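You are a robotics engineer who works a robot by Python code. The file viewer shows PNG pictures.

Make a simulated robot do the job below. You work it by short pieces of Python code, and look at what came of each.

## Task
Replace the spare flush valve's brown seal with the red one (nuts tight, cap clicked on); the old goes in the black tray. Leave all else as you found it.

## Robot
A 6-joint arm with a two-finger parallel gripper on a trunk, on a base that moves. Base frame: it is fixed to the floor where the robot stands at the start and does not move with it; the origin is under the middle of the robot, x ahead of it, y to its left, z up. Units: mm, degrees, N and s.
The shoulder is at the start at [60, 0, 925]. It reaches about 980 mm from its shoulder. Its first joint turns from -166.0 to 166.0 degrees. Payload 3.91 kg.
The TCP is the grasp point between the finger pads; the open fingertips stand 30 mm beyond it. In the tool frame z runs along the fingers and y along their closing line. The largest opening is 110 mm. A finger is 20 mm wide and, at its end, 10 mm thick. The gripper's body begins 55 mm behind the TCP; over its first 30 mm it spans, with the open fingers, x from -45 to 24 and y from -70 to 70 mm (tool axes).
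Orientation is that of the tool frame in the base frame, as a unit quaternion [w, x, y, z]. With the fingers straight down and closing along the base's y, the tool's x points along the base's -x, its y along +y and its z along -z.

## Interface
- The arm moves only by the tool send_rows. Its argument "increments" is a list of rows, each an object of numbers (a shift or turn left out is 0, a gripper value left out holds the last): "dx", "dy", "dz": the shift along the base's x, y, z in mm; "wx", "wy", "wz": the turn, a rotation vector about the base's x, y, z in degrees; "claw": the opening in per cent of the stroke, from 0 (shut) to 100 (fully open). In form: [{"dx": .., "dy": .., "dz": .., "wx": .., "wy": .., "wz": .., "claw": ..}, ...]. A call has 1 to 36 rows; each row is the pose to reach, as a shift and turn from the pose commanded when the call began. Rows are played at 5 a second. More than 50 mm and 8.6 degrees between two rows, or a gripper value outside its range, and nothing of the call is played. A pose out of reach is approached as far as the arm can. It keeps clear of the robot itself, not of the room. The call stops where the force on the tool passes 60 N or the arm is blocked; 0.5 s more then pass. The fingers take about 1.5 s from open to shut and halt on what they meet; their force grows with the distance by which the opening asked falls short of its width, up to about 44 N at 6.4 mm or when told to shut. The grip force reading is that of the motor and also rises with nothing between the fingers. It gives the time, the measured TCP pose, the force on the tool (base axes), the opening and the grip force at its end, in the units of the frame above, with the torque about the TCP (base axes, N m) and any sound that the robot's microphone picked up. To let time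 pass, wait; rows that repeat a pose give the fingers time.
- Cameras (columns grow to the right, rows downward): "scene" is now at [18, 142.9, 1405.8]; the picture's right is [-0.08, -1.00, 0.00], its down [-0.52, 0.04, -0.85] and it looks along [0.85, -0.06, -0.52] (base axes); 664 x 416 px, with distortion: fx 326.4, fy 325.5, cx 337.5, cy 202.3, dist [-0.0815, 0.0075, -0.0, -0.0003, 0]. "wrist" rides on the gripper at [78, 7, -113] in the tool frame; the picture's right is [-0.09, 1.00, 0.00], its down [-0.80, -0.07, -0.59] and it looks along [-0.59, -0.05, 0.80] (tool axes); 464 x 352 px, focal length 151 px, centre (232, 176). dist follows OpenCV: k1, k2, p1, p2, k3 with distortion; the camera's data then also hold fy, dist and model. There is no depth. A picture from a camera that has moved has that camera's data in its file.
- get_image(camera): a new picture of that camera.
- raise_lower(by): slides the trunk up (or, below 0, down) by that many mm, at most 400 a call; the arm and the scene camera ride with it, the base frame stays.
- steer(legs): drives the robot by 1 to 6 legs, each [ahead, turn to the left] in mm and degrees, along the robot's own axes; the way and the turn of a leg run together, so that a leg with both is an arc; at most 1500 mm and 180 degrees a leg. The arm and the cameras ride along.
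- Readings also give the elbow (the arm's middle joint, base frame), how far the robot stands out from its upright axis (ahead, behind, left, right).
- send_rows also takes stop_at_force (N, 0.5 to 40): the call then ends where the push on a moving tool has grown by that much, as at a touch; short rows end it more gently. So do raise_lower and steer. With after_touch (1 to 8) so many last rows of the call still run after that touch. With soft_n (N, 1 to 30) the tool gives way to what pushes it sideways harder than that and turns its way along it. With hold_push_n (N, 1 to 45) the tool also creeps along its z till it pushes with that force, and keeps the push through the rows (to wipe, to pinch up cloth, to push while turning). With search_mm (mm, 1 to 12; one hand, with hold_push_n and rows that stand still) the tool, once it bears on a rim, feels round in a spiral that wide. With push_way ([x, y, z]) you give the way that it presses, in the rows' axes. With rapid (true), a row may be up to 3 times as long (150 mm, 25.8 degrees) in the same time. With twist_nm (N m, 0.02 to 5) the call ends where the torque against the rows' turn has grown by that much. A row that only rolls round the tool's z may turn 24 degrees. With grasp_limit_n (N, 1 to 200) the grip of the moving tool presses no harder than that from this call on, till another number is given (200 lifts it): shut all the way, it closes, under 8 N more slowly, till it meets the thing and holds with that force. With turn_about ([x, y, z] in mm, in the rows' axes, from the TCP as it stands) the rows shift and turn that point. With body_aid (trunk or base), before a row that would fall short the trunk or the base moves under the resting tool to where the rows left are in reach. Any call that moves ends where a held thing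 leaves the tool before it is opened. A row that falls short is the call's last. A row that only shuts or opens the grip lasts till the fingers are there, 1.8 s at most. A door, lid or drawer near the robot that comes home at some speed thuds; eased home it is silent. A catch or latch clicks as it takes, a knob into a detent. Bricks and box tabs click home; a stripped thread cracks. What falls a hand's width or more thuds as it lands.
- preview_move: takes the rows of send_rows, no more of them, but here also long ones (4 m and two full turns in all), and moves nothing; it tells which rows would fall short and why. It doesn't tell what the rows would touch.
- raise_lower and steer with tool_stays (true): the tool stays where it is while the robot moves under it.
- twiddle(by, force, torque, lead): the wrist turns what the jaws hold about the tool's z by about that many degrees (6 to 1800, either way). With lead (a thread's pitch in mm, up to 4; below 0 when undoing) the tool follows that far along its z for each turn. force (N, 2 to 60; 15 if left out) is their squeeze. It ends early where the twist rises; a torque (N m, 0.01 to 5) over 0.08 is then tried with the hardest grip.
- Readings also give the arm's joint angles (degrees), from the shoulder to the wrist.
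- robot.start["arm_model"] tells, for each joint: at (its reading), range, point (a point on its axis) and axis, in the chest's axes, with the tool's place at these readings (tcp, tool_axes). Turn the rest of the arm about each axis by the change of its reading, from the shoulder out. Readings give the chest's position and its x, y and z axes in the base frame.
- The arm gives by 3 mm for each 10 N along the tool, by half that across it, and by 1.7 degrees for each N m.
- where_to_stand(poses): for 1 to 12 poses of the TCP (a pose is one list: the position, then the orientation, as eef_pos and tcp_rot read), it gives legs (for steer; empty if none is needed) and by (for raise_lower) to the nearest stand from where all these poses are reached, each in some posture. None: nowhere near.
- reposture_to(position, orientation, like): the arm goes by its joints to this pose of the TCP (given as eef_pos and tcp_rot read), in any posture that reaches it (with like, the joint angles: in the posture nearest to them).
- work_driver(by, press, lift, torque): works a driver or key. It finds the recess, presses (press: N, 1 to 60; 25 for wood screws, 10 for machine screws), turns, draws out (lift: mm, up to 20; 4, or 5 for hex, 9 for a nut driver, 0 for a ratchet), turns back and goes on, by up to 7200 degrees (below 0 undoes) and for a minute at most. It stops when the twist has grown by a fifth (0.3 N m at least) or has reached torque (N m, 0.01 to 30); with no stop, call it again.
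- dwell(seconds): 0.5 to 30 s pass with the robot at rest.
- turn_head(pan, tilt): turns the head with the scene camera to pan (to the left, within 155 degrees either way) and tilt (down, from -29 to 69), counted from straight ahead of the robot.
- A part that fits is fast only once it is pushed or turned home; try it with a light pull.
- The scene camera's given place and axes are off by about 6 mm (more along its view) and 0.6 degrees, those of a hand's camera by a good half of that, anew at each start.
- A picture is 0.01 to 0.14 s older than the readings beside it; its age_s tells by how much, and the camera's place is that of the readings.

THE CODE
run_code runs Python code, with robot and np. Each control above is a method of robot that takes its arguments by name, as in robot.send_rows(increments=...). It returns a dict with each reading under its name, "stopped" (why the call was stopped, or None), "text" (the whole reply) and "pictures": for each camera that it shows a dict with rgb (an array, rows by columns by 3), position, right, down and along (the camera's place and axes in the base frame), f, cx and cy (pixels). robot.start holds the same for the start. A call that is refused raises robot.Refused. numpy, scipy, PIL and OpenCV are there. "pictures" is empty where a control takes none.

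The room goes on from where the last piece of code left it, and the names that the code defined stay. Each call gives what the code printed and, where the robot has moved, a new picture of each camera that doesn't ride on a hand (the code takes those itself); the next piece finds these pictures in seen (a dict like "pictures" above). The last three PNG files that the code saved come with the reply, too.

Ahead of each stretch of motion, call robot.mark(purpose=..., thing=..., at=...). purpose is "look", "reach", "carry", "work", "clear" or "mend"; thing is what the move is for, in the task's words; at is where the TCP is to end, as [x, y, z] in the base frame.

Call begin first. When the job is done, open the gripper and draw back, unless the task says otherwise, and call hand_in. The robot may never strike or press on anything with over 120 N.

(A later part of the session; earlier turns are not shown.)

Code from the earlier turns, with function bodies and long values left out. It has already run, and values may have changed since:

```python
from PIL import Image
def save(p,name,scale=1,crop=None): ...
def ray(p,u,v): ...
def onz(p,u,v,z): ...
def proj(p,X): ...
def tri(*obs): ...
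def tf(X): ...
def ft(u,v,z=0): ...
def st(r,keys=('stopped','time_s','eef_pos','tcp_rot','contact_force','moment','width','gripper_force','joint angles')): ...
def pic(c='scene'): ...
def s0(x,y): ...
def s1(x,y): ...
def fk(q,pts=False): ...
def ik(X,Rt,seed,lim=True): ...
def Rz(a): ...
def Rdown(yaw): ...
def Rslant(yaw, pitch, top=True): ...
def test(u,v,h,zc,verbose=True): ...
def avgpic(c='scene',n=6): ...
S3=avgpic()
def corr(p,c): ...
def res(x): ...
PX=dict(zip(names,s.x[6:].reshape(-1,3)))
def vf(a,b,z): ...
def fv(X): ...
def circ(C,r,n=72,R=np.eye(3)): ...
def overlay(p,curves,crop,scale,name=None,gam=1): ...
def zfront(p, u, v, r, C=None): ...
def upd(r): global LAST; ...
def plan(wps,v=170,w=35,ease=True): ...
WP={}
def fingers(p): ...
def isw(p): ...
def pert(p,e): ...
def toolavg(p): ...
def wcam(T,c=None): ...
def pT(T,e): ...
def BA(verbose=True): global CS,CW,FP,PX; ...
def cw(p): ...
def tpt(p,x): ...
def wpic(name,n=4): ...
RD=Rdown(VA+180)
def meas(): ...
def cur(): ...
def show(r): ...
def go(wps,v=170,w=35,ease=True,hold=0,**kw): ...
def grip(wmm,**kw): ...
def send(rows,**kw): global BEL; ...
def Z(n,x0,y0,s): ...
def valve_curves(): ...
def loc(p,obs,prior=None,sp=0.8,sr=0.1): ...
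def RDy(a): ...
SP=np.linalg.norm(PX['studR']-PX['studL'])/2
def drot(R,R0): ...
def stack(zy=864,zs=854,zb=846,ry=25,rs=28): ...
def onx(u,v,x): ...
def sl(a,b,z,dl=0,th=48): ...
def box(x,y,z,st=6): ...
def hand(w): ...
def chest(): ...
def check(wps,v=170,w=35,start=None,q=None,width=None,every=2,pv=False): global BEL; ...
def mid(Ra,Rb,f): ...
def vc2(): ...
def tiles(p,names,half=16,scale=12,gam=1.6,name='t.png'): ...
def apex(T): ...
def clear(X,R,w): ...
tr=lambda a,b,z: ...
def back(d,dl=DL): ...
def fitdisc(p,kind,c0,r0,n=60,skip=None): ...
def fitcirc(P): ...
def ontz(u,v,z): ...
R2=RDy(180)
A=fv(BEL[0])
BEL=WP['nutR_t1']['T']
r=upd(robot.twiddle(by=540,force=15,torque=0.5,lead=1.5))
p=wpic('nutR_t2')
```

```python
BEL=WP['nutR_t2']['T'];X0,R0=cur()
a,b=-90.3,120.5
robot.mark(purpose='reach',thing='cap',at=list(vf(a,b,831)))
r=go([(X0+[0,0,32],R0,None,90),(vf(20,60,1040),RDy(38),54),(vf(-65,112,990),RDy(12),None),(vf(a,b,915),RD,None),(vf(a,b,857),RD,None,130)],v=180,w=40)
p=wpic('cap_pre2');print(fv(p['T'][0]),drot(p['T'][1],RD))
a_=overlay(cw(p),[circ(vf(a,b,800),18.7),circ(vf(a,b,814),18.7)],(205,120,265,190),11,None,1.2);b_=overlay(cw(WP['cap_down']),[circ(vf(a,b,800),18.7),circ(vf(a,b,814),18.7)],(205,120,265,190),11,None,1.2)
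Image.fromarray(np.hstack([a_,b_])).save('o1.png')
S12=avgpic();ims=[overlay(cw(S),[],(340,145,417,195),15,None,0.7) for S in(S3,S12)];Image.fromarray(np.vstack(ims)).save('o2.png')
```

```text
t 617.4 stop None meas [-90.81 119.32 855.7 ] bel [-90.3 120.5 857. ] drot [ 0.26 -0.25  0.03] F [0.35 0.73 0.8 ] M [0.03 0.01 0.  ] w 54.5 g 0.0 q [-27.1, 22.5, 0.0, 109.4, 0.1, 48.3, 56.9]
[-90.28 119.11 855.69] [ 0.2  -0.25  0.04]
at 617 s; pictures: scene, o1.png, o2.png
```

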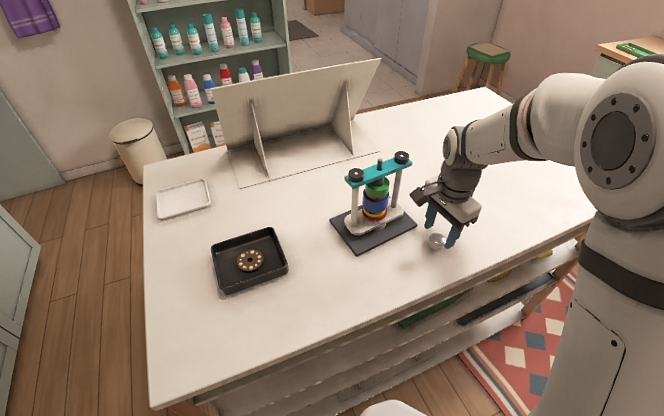

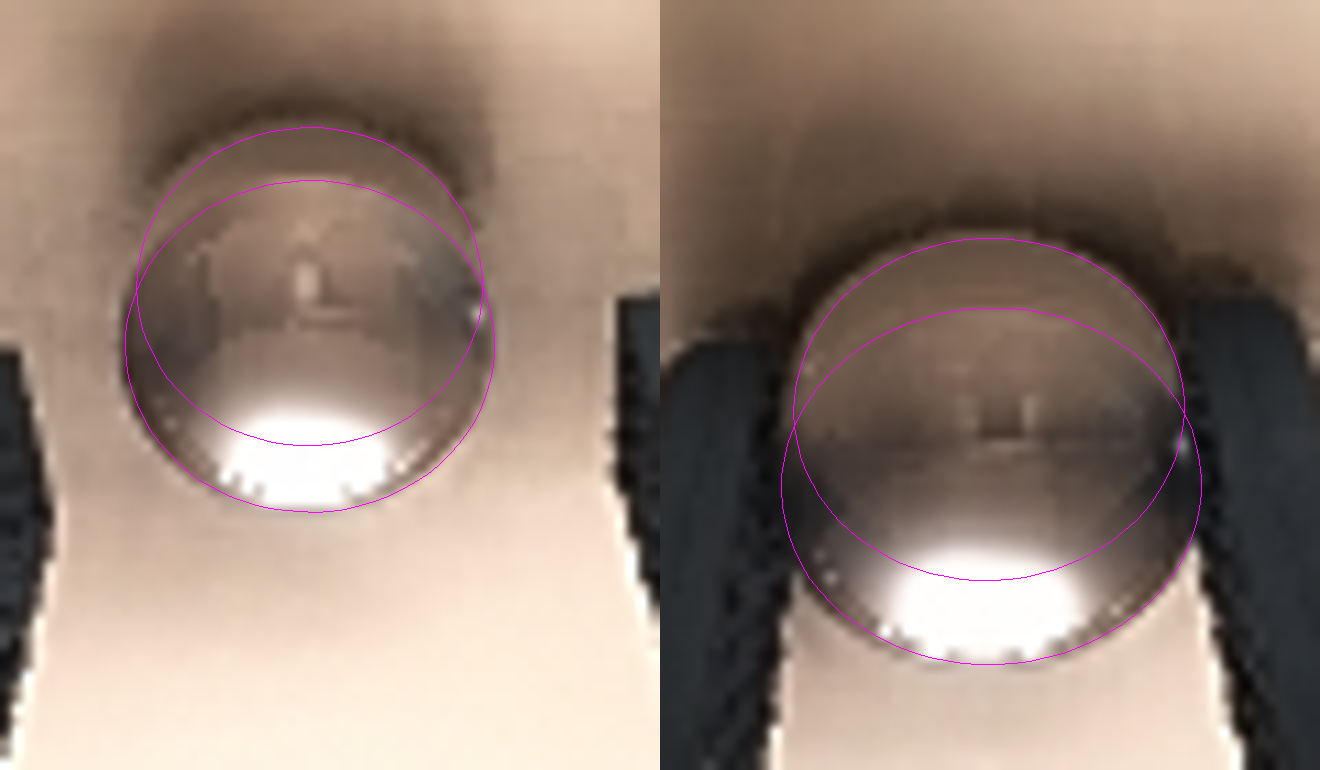

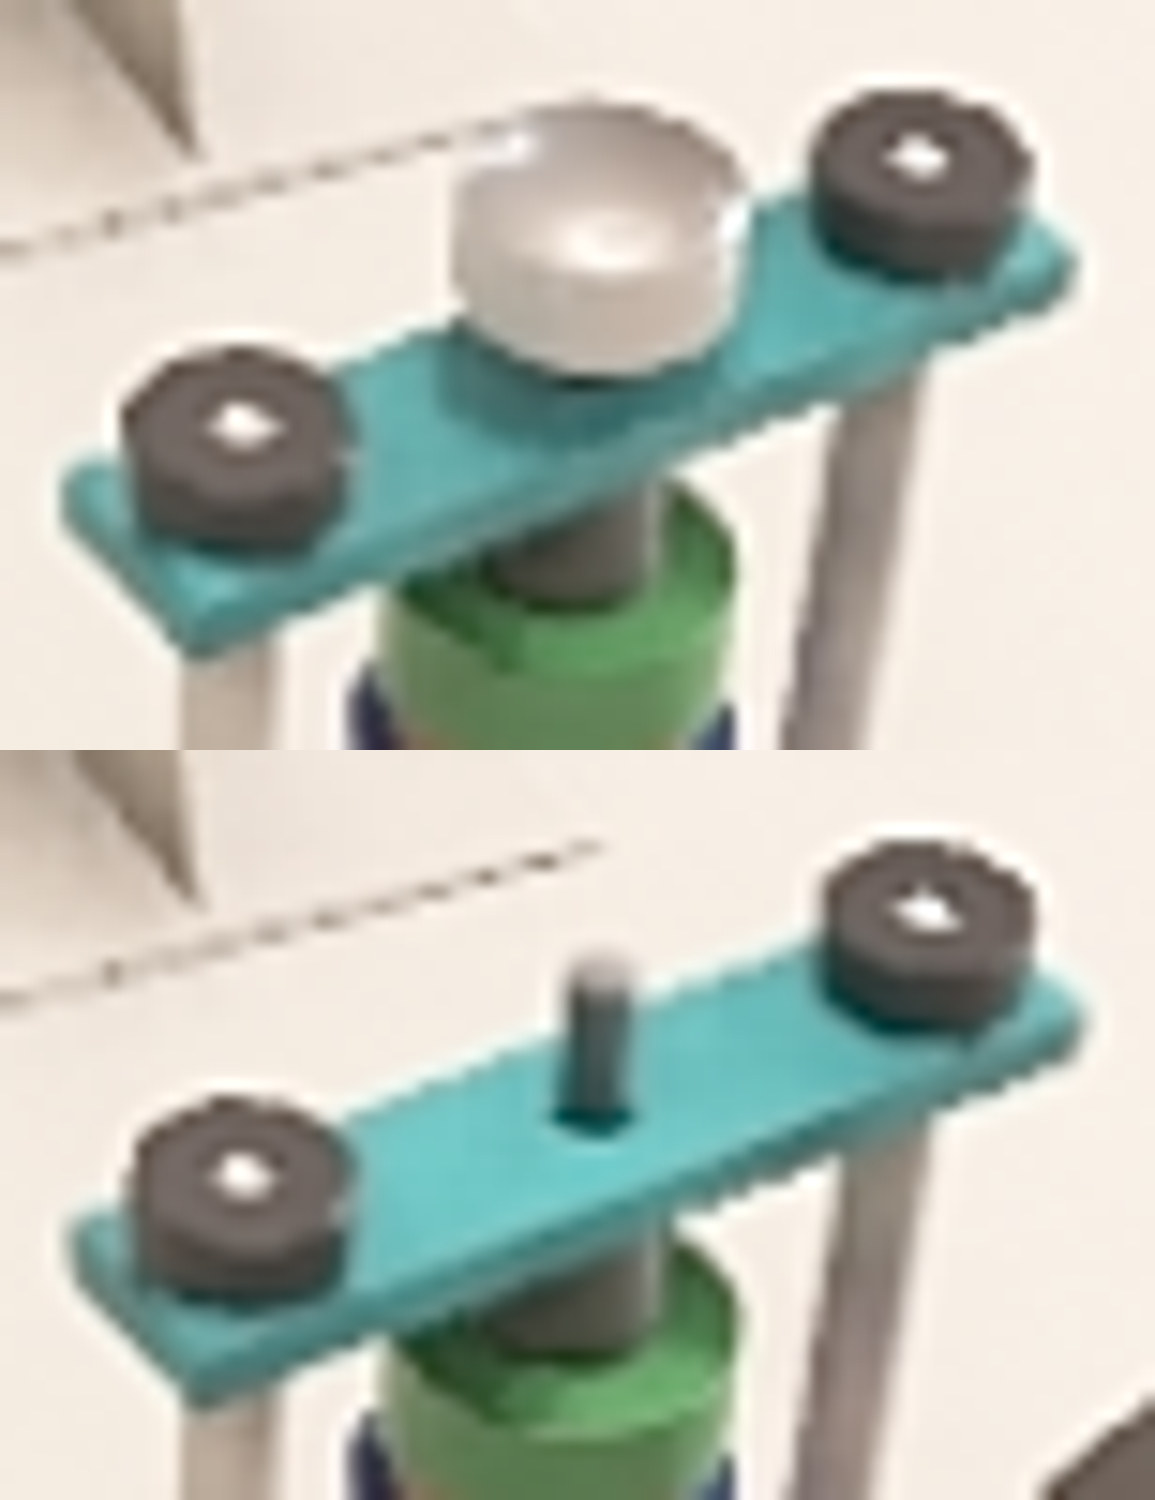

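```python
BEL=WP['cap_pre2']['T']
r=go([(vf(-90.0,120.9,831.2),RD,47)],v=60)
robot.mark(purpose='carry',thing='cap',at=list(vf(0,0,1028)))
r=grip(0)
p=wpic('cap_held2');print(fv(p['T'][0]))
r=go([(vf(-90,120.9,870),RD,None,100),(vf(-78,108,990),RD,None),(vf(-28,45,1040),RD,None),(vf(0,3,1040),RD,None,120),(vf(0,0,1029),RD,None,50)],v=180)
p=wpic('cap_over');print(fv(p['T'][0]),drot(p['T'][1],RD))
ims=[overlay(cw(WP[n]),vc2(),(190,50,275,200),8,None,0.8) for n in('cap_up','cap_over')];Image.fromarray(np.hstack(ims)).save('o1.png')
```

```text
t 618.6 stop None meas [-90.81 121.34 833.  ] bel [-90.  120.9 831.2] drot [-0.31  0.09  0.03] F [0.08 0.31 0.6 ] M [-0.01  0.01 -0.01] w 47.3 g 0.0 q [-27.0, 24.1, 0.0, 111.3, 0.1, 44.3, 56.8]
t 619.8 stop None meas [-89.89 120.74 831.9 ] bel [-90.  120.9 831.2] drot [0.04 0.41 0.03] F [ 0.93 -0.96  0.  ] M [-0.02 -0.03 -0.03] w 36.8 g 43.8 q [-27.2, 24.1, 0.0, 111.4, -0.5, 44.2, 57.4]
   >> mean force: [0.09, 0.09, 0.5]
[-88.82 121.58 831.48]
t 622.9 stop None meas [  -1.08    0.25 1028.7 ] bel [   0.    0. 1029.] drot [0.04 0.41 0.03] F [ 0.79 -0.99 -0.1 ] M [ 0.02 -0.02  0.03] w 36.8 g 43.6 q [-41.9, 22.2, 0.0, 80.7, -0.4, 76.9, 71.8]
[  -0.41    0.53 1028.68] [0.05 0.4  0.05]
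at 623 s; pictures: scene, o1.png
```

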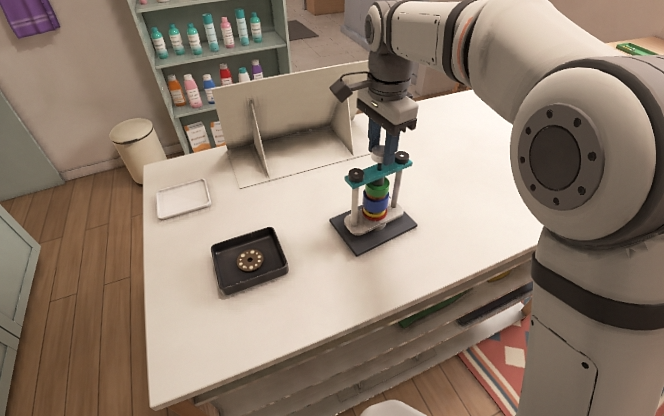

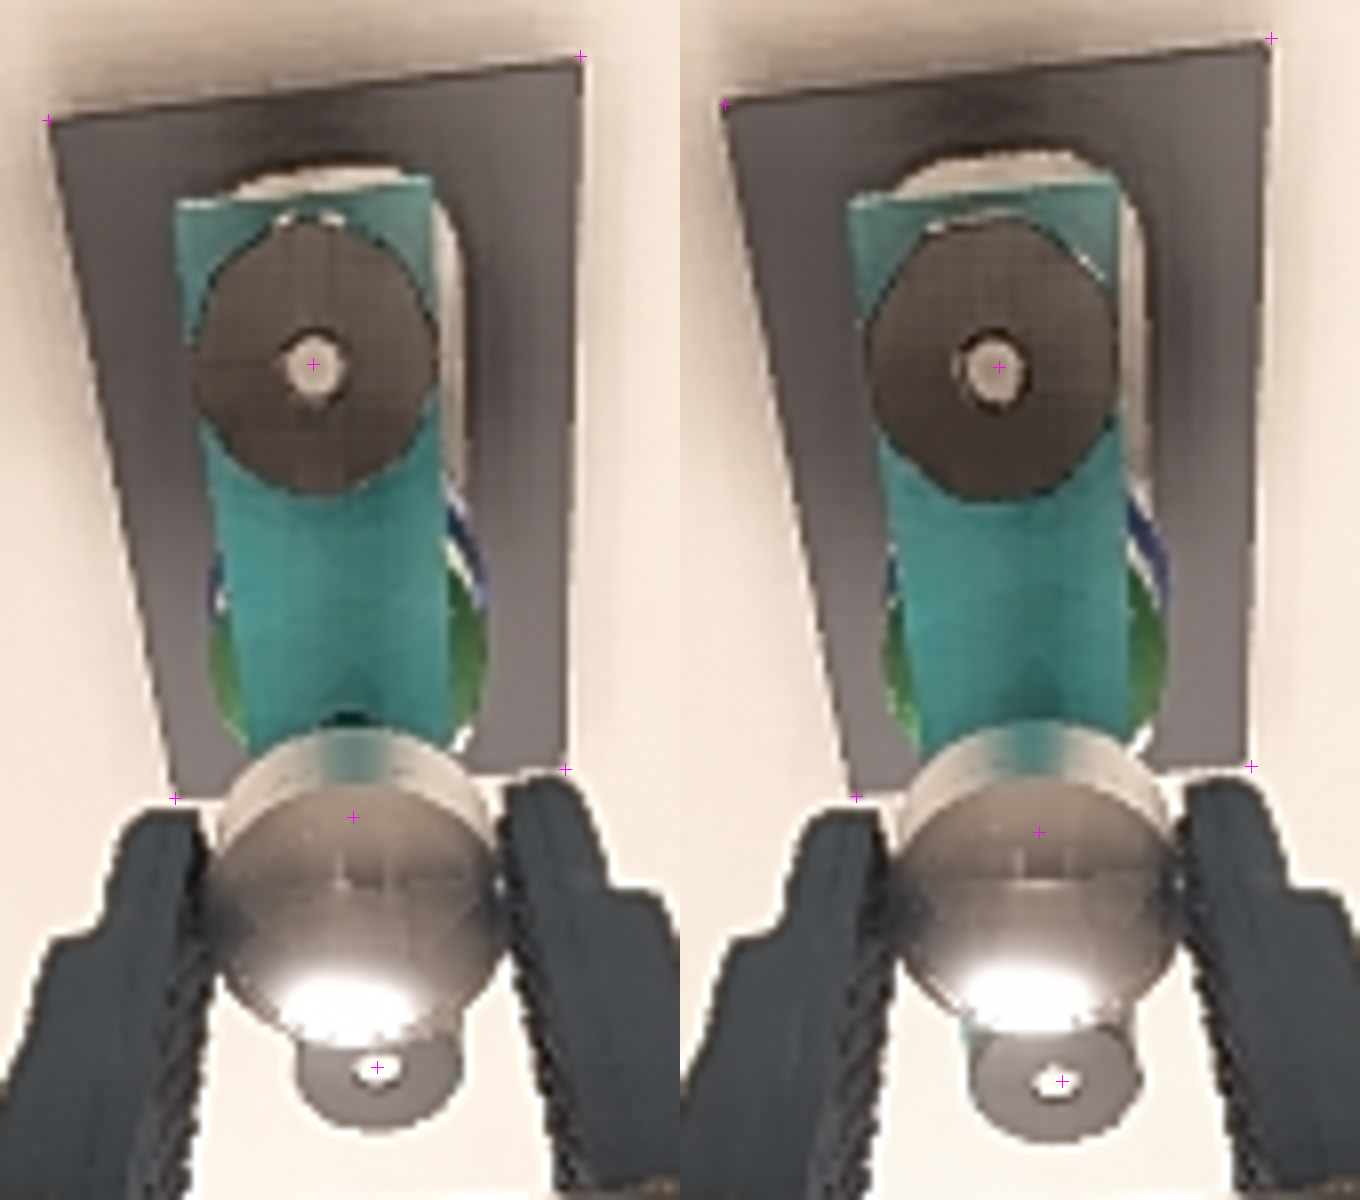

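```python
z=Z('cap_over',190,50,8);p=WP['cap_over']
T=loc(p,[('studR',z(315,370),.25),('studL',z(375,1083),.25),('B',z(42,103),.4),('C',z(591,43),.4),('A',z(176,797),.4),('D',z(568,765),.4)],sp=np.array([1.2,1.2,.6]),sr=np.array([.08,.08,.6]))
xn=(ontz(*z(354,721)[1:],31.6)[0]+ontz(*z(356,1041)[1:],17.6)[0])/2
xo=(ontz(*z(352,728)[1:],30.2)[0]+ontz(*z(354,1048)[1:],16.2)[0])/2
To=WP['cap_up']['T'];print(xn,xo,'old cap centre',fv(To[0]+To[1]@[xo,0,30]),'now',fv(T[0]+T[1]@[xn,0,31]),'rod',fv(PX['rod']),drot(T[1],RD))
BEL=T
Rc=T[1]
tg=fv(PX['rod']-Rc@[xn,0,31]);print(tg)
robot.mark(purpose='work',thing='cap (press on)',at=list(vf(0,0,1011)))
r=go([(vf(tg[0],tg[1],1026.5),Rc,None,6),(vf(tg[0],tg[1],1008),Rc,None,9)],ease=False,stop_at_force=5)
p=wpic('cap_touch');print(fv(p['T'][0]))
ims=[overlay(cw(WP[n]),vc2(),(190,50,275,205),7,None,0.8) for n in('cap_held','cap_touch')];Image.fromarray(np.hstack(ims)).save('o1.png')
```

```text
loc [  -0.22   -0.26 1028.66] read [  -0.41    0.53 1028.68] cmd [   0.    0. 1029.] res [-0.1 -0.1  0.6 -0.1  0.6  0.4 -0.3 -0.5 -1.  -0.3 -0.   1. ]
-0.9453329628761438 -1.1115466782677217 old cap centre [  -1.49   -0.16 1003.89] now [ -1.39  -0.23 997.67] rod [ -0.08  -0.14 992.51] [0.06 0.41 0.32]
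[   1.09   -0.16 1023.5 ]
t 624.9 stop stopped in row 7: the force on the tool changed by as much as was asked; the commanded pose now lies on the row's line, as far along as the tool got meas [   1.02    1.27 1023.2 ] bel [   1.09   -0.16 1022.67] drot [-0.23  0.14 -0.28] F [-0.85 -0.76  1.4 ] M [0.01 0.01 0.  ] w 36.8 g 43.9 q [-42.1, 22.1, 0.0, 81.8, -0.6, 75.7, 72.1]
   >> stopped in row 7: the force on the tool changed by as much as was asked; the commanded pose now lies on the row's line, as far along as the tool got
[   1.25    1.71 1022.7 ]
at 625 s; pictures: scene, o1.png
```

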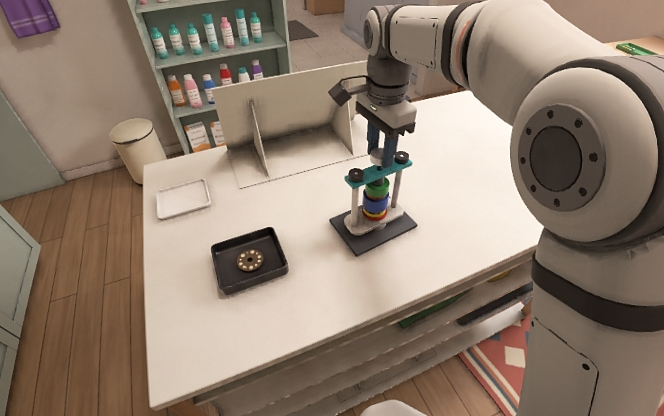

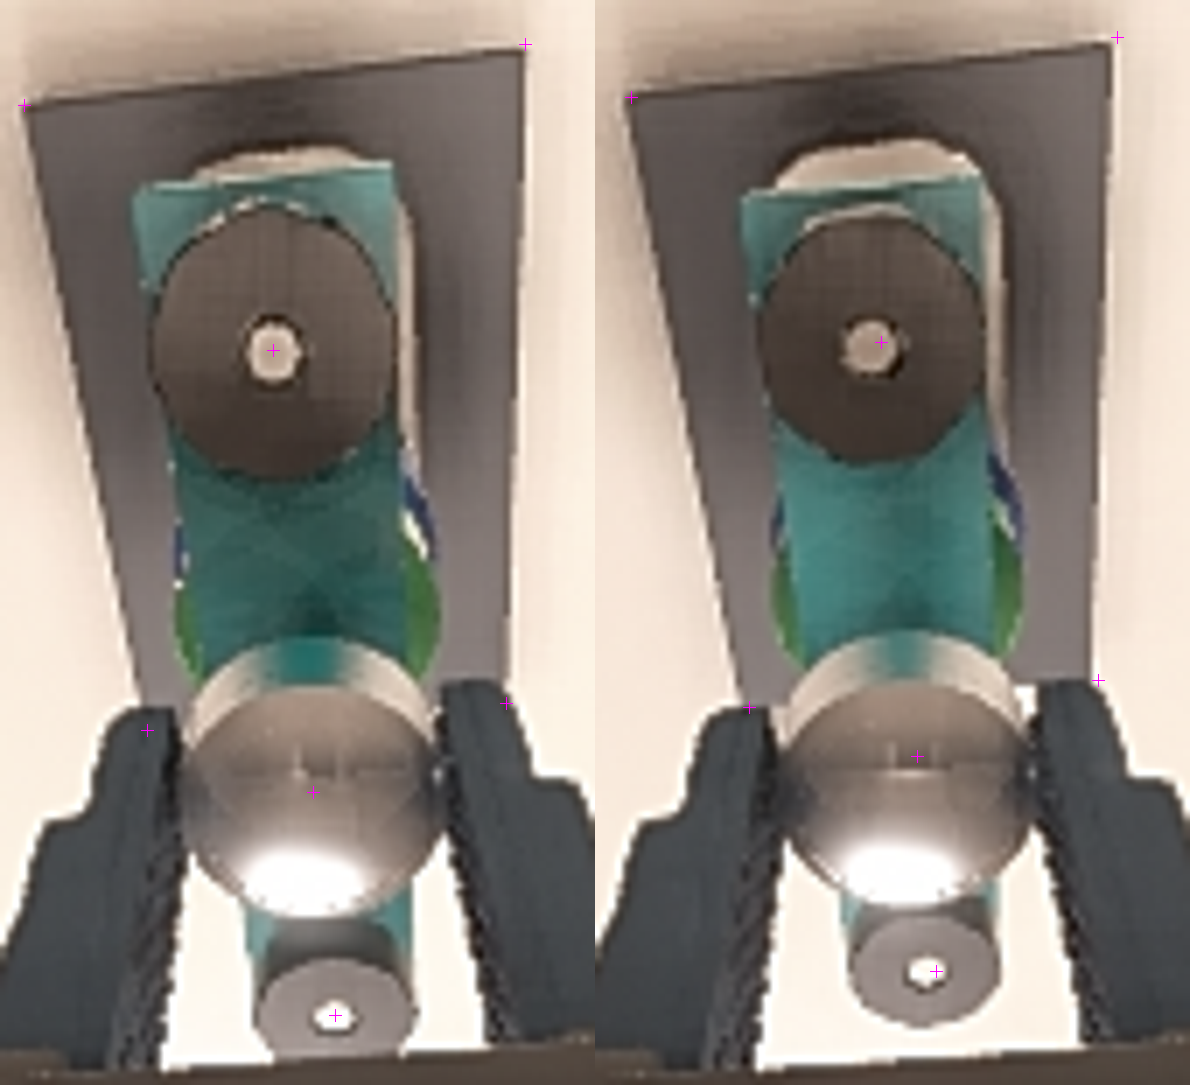

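```python
z=Z('cap_held',190,50,7);p=WP['cap_held']
Th=loc(p,[('studR',z(274,351),.25),('studL',z(335,1016),.25),('B',z(24,107),.4),('C',z(525,47),.4)],sp=np.array([1.2,1.2,.6]),sr=np.array([.08,.08,.6]))
print('rod in tool frame, cap seated',Th[1].T@(PX['rod']-Th[0]),drot(Th[1],RD))
z=Z('cap_touch',190,50,7);p=WP['cap_touch']
T=loc(p,[('studR',z(872-595,346),.25),('studL',z(926-595,972),.25),('B',z(625-595,100),.4),('C',z(1112-595,42),.4)],sp=np.array([1.2,1.2,.6]),sr=np.array([.08,.08,.6]))
print('rod in tool frame now',T[1].T@(PX['rod']-T[0]),drot(T[1],RD))
```

```text
loc [  -0.5     0.14 1010.56] read [  -0.61    0.19 1010.52] cmd [   0.61   -0.01 1009.7 ] res [-0.1  0.2  0.  -0.   0.3 -0.2  0.2 -0.3]
rod in tool frame, cap seated [ 0.3   0.24 18.05] [-0.11 -0.36  0.05]
loc [   1.54    0.12 1022.97] read [   1.25    1.71 1022.7 ] cmd [   1.09   -0.16 1022.67] res [-0.2  0.   0.5  0.5  0.6 -0.6 -0.2 -0.2]
rod in tool frame now [-1.32  0.14 30.48] [-0.22  0.57  0.22]
at 625 s; pictures: none, as the robot has not moved
```

```python
BEL=T
tg=fv(PX['rod']-RD@[0.45,0.2,0]);print(tg)
r=go([(vf(tg[0],tg[1],1023.6),RD,None,4),(vf(tg[0],tg[1],1008),RD,None,8)],ease=False,stop_at_force=6)
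p=wpic('cap_touch2');print(fv(p['T'][0]))
ims=[overlay(cw(WP[n]),vc2(),(190,50,275,205),7,None,0.8) for n in('cap_held','cap_touch2')];Image.fromarray(np.hstack(ims)).save('o1.png')
```

```text
[ -0.53   0.06 992.51]
t 628.0 stop stopped in row 13: the force on the tool changed by as much as was asked; the commanded pose now lies on the row's line, as far along as the tool got meas [  -0.29   -0.38 1015.6 ] bel [  -0.53    0.06 1014.93] drot [-0.26 -0.01 -0.07] F [ 0.34 -0.22  0.7 ] M [ 0.   -0.01  0.01] w 36.8 g 43.8 q [-41.7, 22.6, 0.0, 82.4, 0.0, 74.9, 71.6]
   >> stopped in row 13: the force on the tool changed by as much as was asked; the commanded pose now lies on the row's line, as far along as the tool got
[  -0.13    0.01 1014.94]
at 628 s; pictures: scene, o1.png
```

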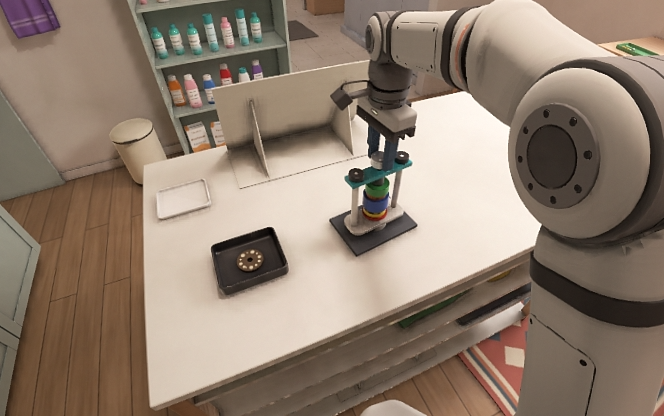

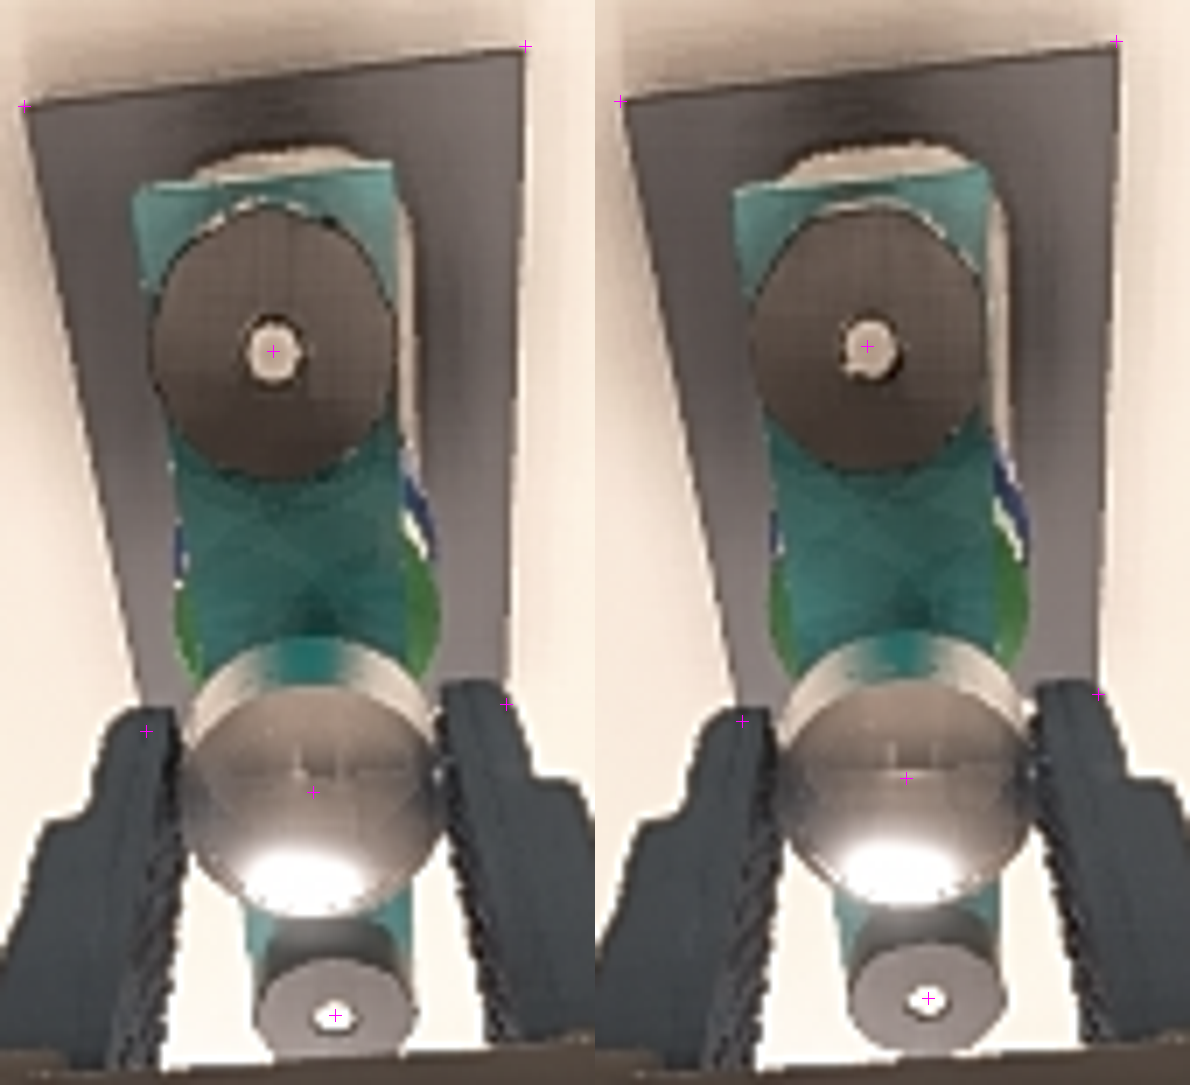

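```python
r=go([(vf(tg[0],tg[1],1001),RD,None,7)],ease=False,stop_at_force=28)
p=wpic('cap_pressed');print(fv(p['T'][0]))
ims=[overlay(cw(WP[n]),vc2(),(190,50,275,205),7,None,0.8) for n in('cap_held','cap_pressed')];Image.fromarray(np.hstack(ims)).save('o1.png')
```

```text
(belief reset)
t 630.1 stop None meas [   0.59    0.24 1015.3 ] bel [   0.59    0.24 1015.3 ] drot [-0.47  0.14  0.13] F [ 2.19 -1.78 25.5 ] M [ 0.1  -0.02  0.01] w 36.8 g 43.4 q [-41.7, 22.5, 0.0, 82.9, 0.0, 74.1, 71.5]
   >> heard: snap
[   0.73    0.61 1014.  ]
at 630 s; pictures: scene, o1.png
```

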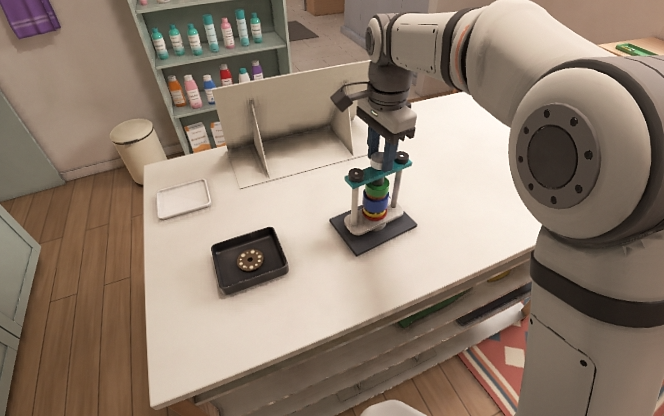

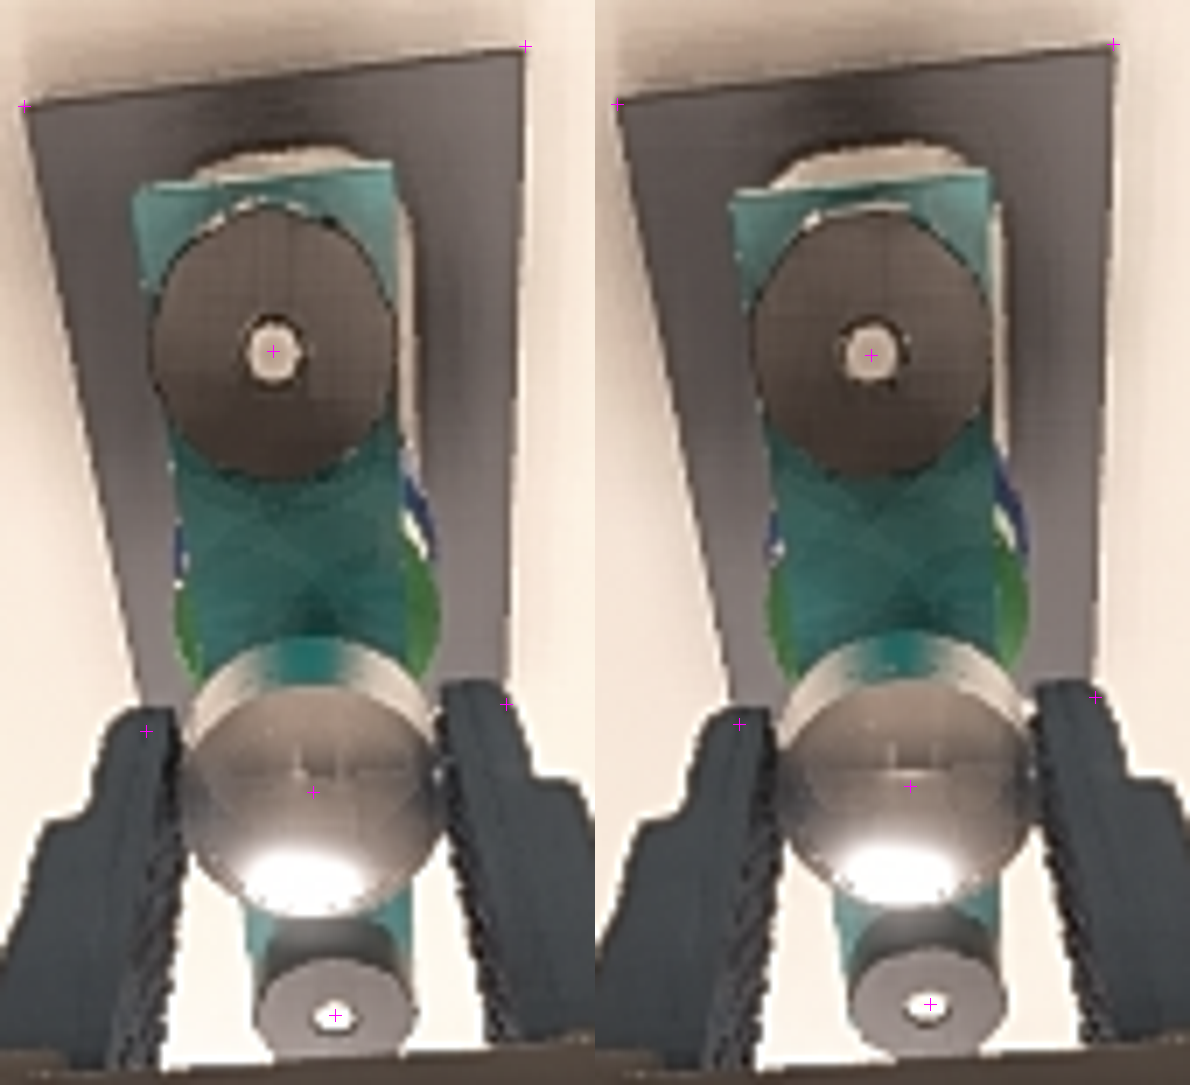

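```python
BEL=(vf(tg[0],tg[1],1001),RD)
robot.mark(purpose='work',thing='cap (light pull to check)',at=list(vf(0,0,1015)))
r=go([(vf(tg[0],tg[1],1012),RD,None,20),(vf(tg[0],tg[1],1015.8),RD,None,8)],ease=False,hold=3)
p=wpic('cap_pull');print(fv(p['T'][0]))
ims=[overlay(cw(WP[n]),vc2(),(190,50,275,205),7,None,0.8) for n in('cap_pressed','cap_pull')];Image.fromarray(np.hstack(ims)).save('o1.png')
```

```text
t 632.0 stop None meas [   0.4     0.13 1015.3 ] bel [  -0.53    0.06 1015.8 ] drot [-0.51 -0.02  0.29] F [ 2.21  0.47 -4.5 ] M [-0.25  0.04  0.06] w 36.8 g 44.1 q [-41.7, 22.4, 0.0, 83.0, 0.2, 74.3, 71.4]
   >> mean force: [1.56, -2.01, -4.39]
[   0.85    0.8  1014.35]
at 632 s; pictures: scene, o1.png
```

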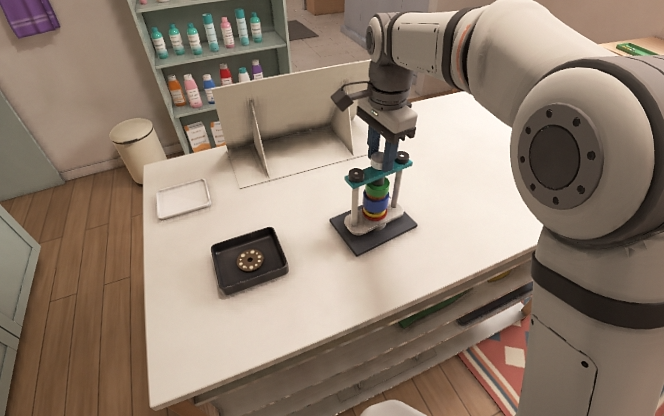

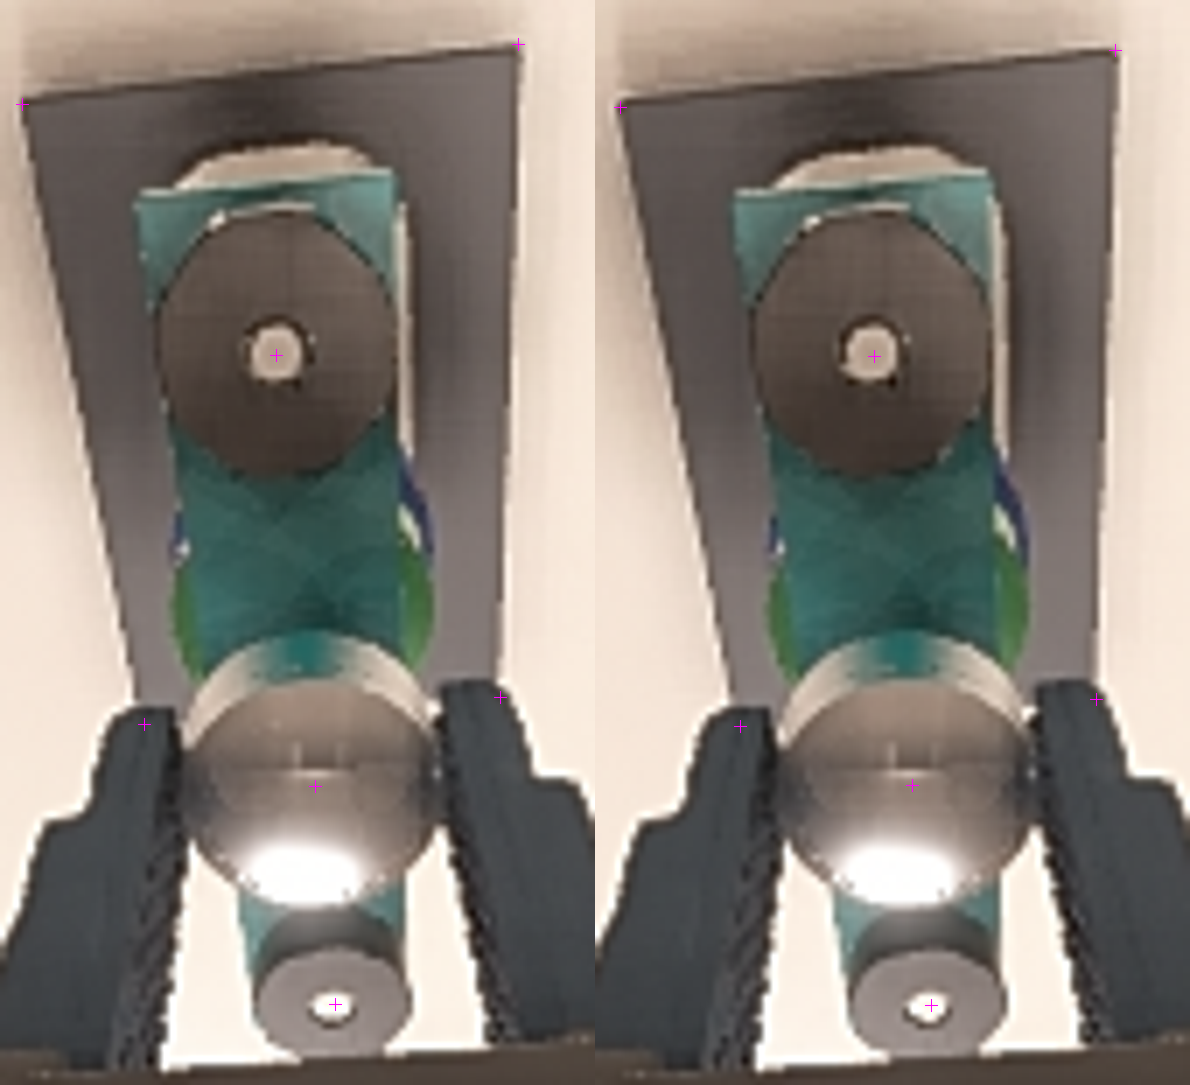

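```python
robot.mark(purpose='clear',thing='cap',at=list(vf(-130,230,1090)))
r=send([{'dz':-2.0},{'dz':-2.0,'claw':60},{'dz':-2.0,'claw':60},{'dz':-2.0,'claw':60},{'dz':-2.0,'claw':60}])
if r['width']>50:
    r=go([(vf(tg[0],tg[1],1065),RD,110,110),(vf(-40,70,1090),RDy(5),None),(vf(-130,230,1090),RDy(20),None)],v=180)
S13=avgpic()
ims=[overlay(cw(S),[],(325,145,425,260),7,None,0.8) for S in(S3,S13)];Image.fromarray(np.hstack(ims)).save('o1.png')
ims=[overlay(cw(S),[],(140,50,430,305),2,None,0.9) for S in(S3,S13)];Image.fromarray(np.hstack(ims)).save('o2.png')
ims=[overlay(cw(S),[],(362,145,398,180),18,None,0.9) for S in(S3,S13)];Image.fromarray(np.hstack(ims)).save('o3.png')
```

```text
t 633.5 stop None meas [  -1.72    0.55 1014.8 ] bel [  -0.53    0.06 1013.8 ] drot [-0.09 -0.31  0.19] F [ 0.31 -0.44 -0.2 ] M [-0.01  0.01  0.01] w 65.8 g 0.1 q [-41.6, 22.7, 0.0, 82.4, 0.3, 75.1, 71.2]
   >> mean force: [0.03, 0.02, 0.09]
t 636.5 stop None meas [-130.88  230.22 1090.4 ] bel [-130.  230. 1090.] drot [ 0.2  -0.43 -0.19] F [0.24 0.56 0.  ] M [ 0.01  0.   -0.02] w 109.9 g 0.1 q [-14.2, 2.8, 0.0, 97.2, 0.1, 80.3, 24.2]
at 637 s; pictures: scene, o1.png, o2.png, o3.png
```

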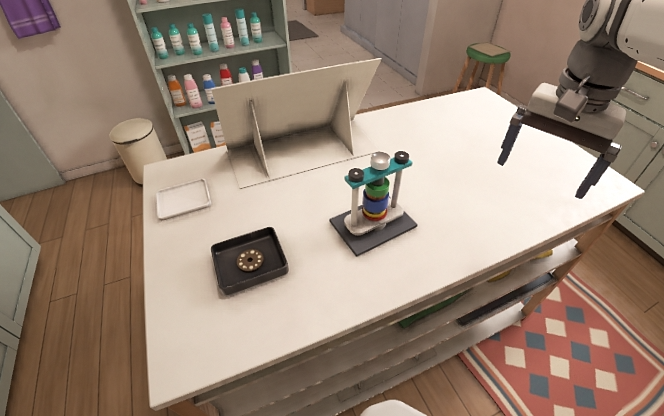

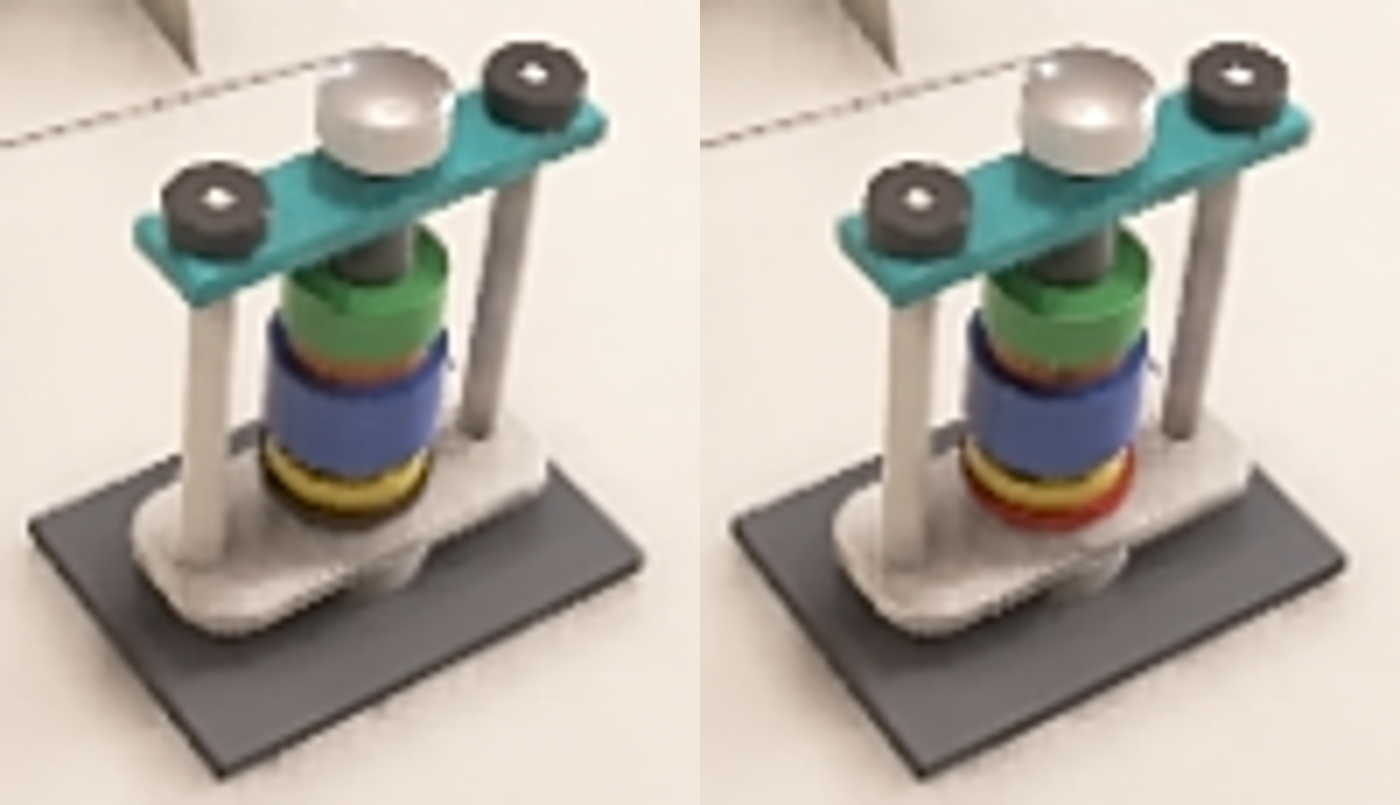

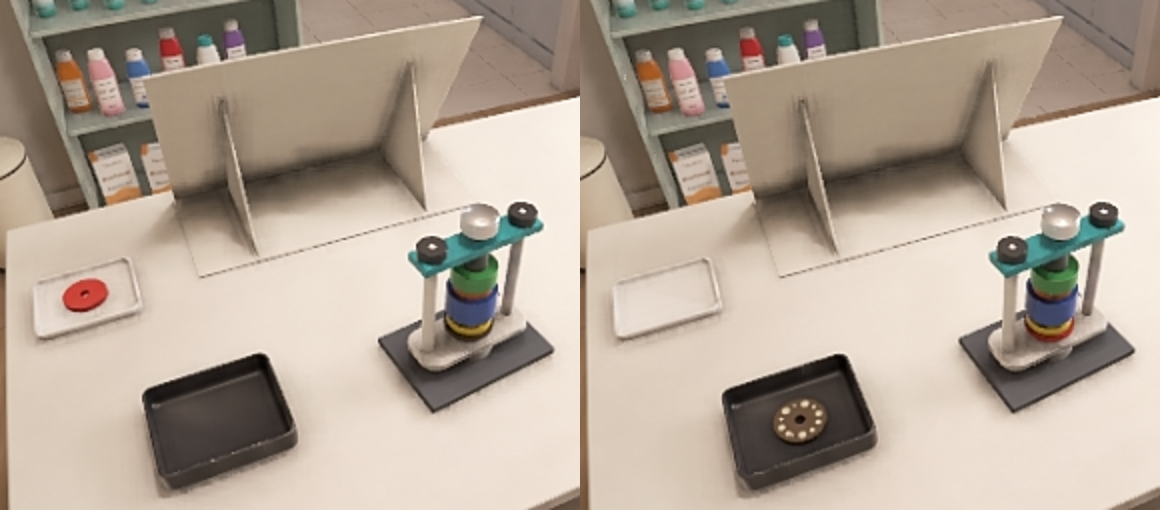

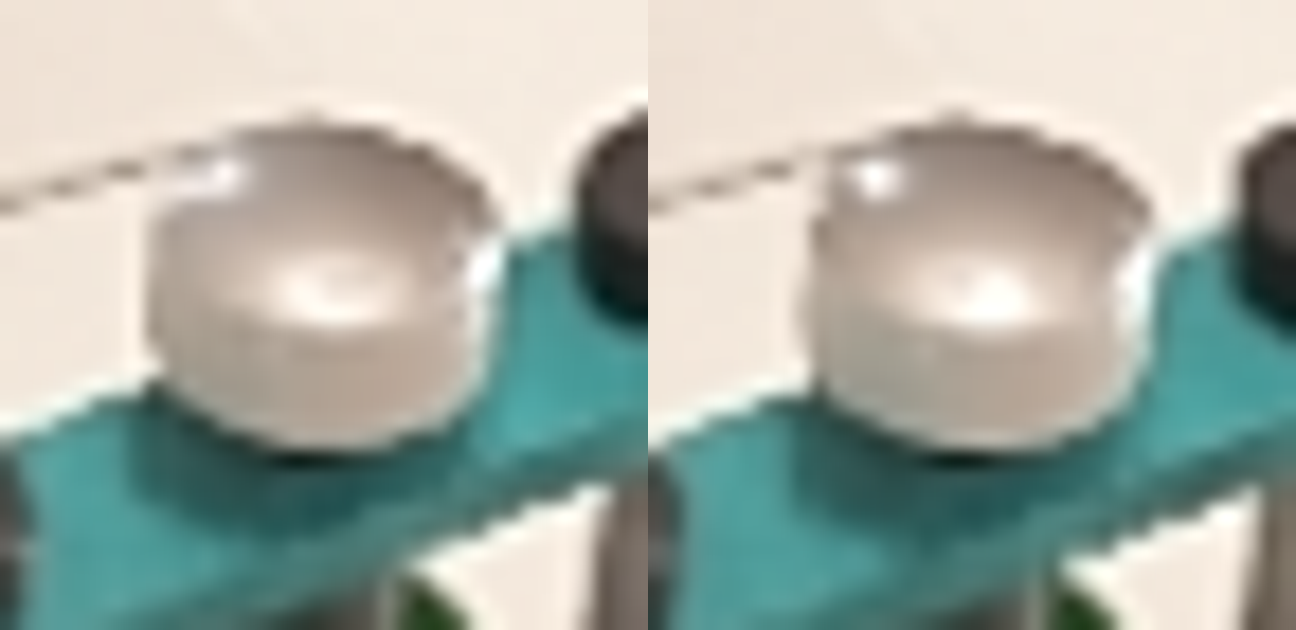

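Request:
hand_in()

```text
Handed in.
```

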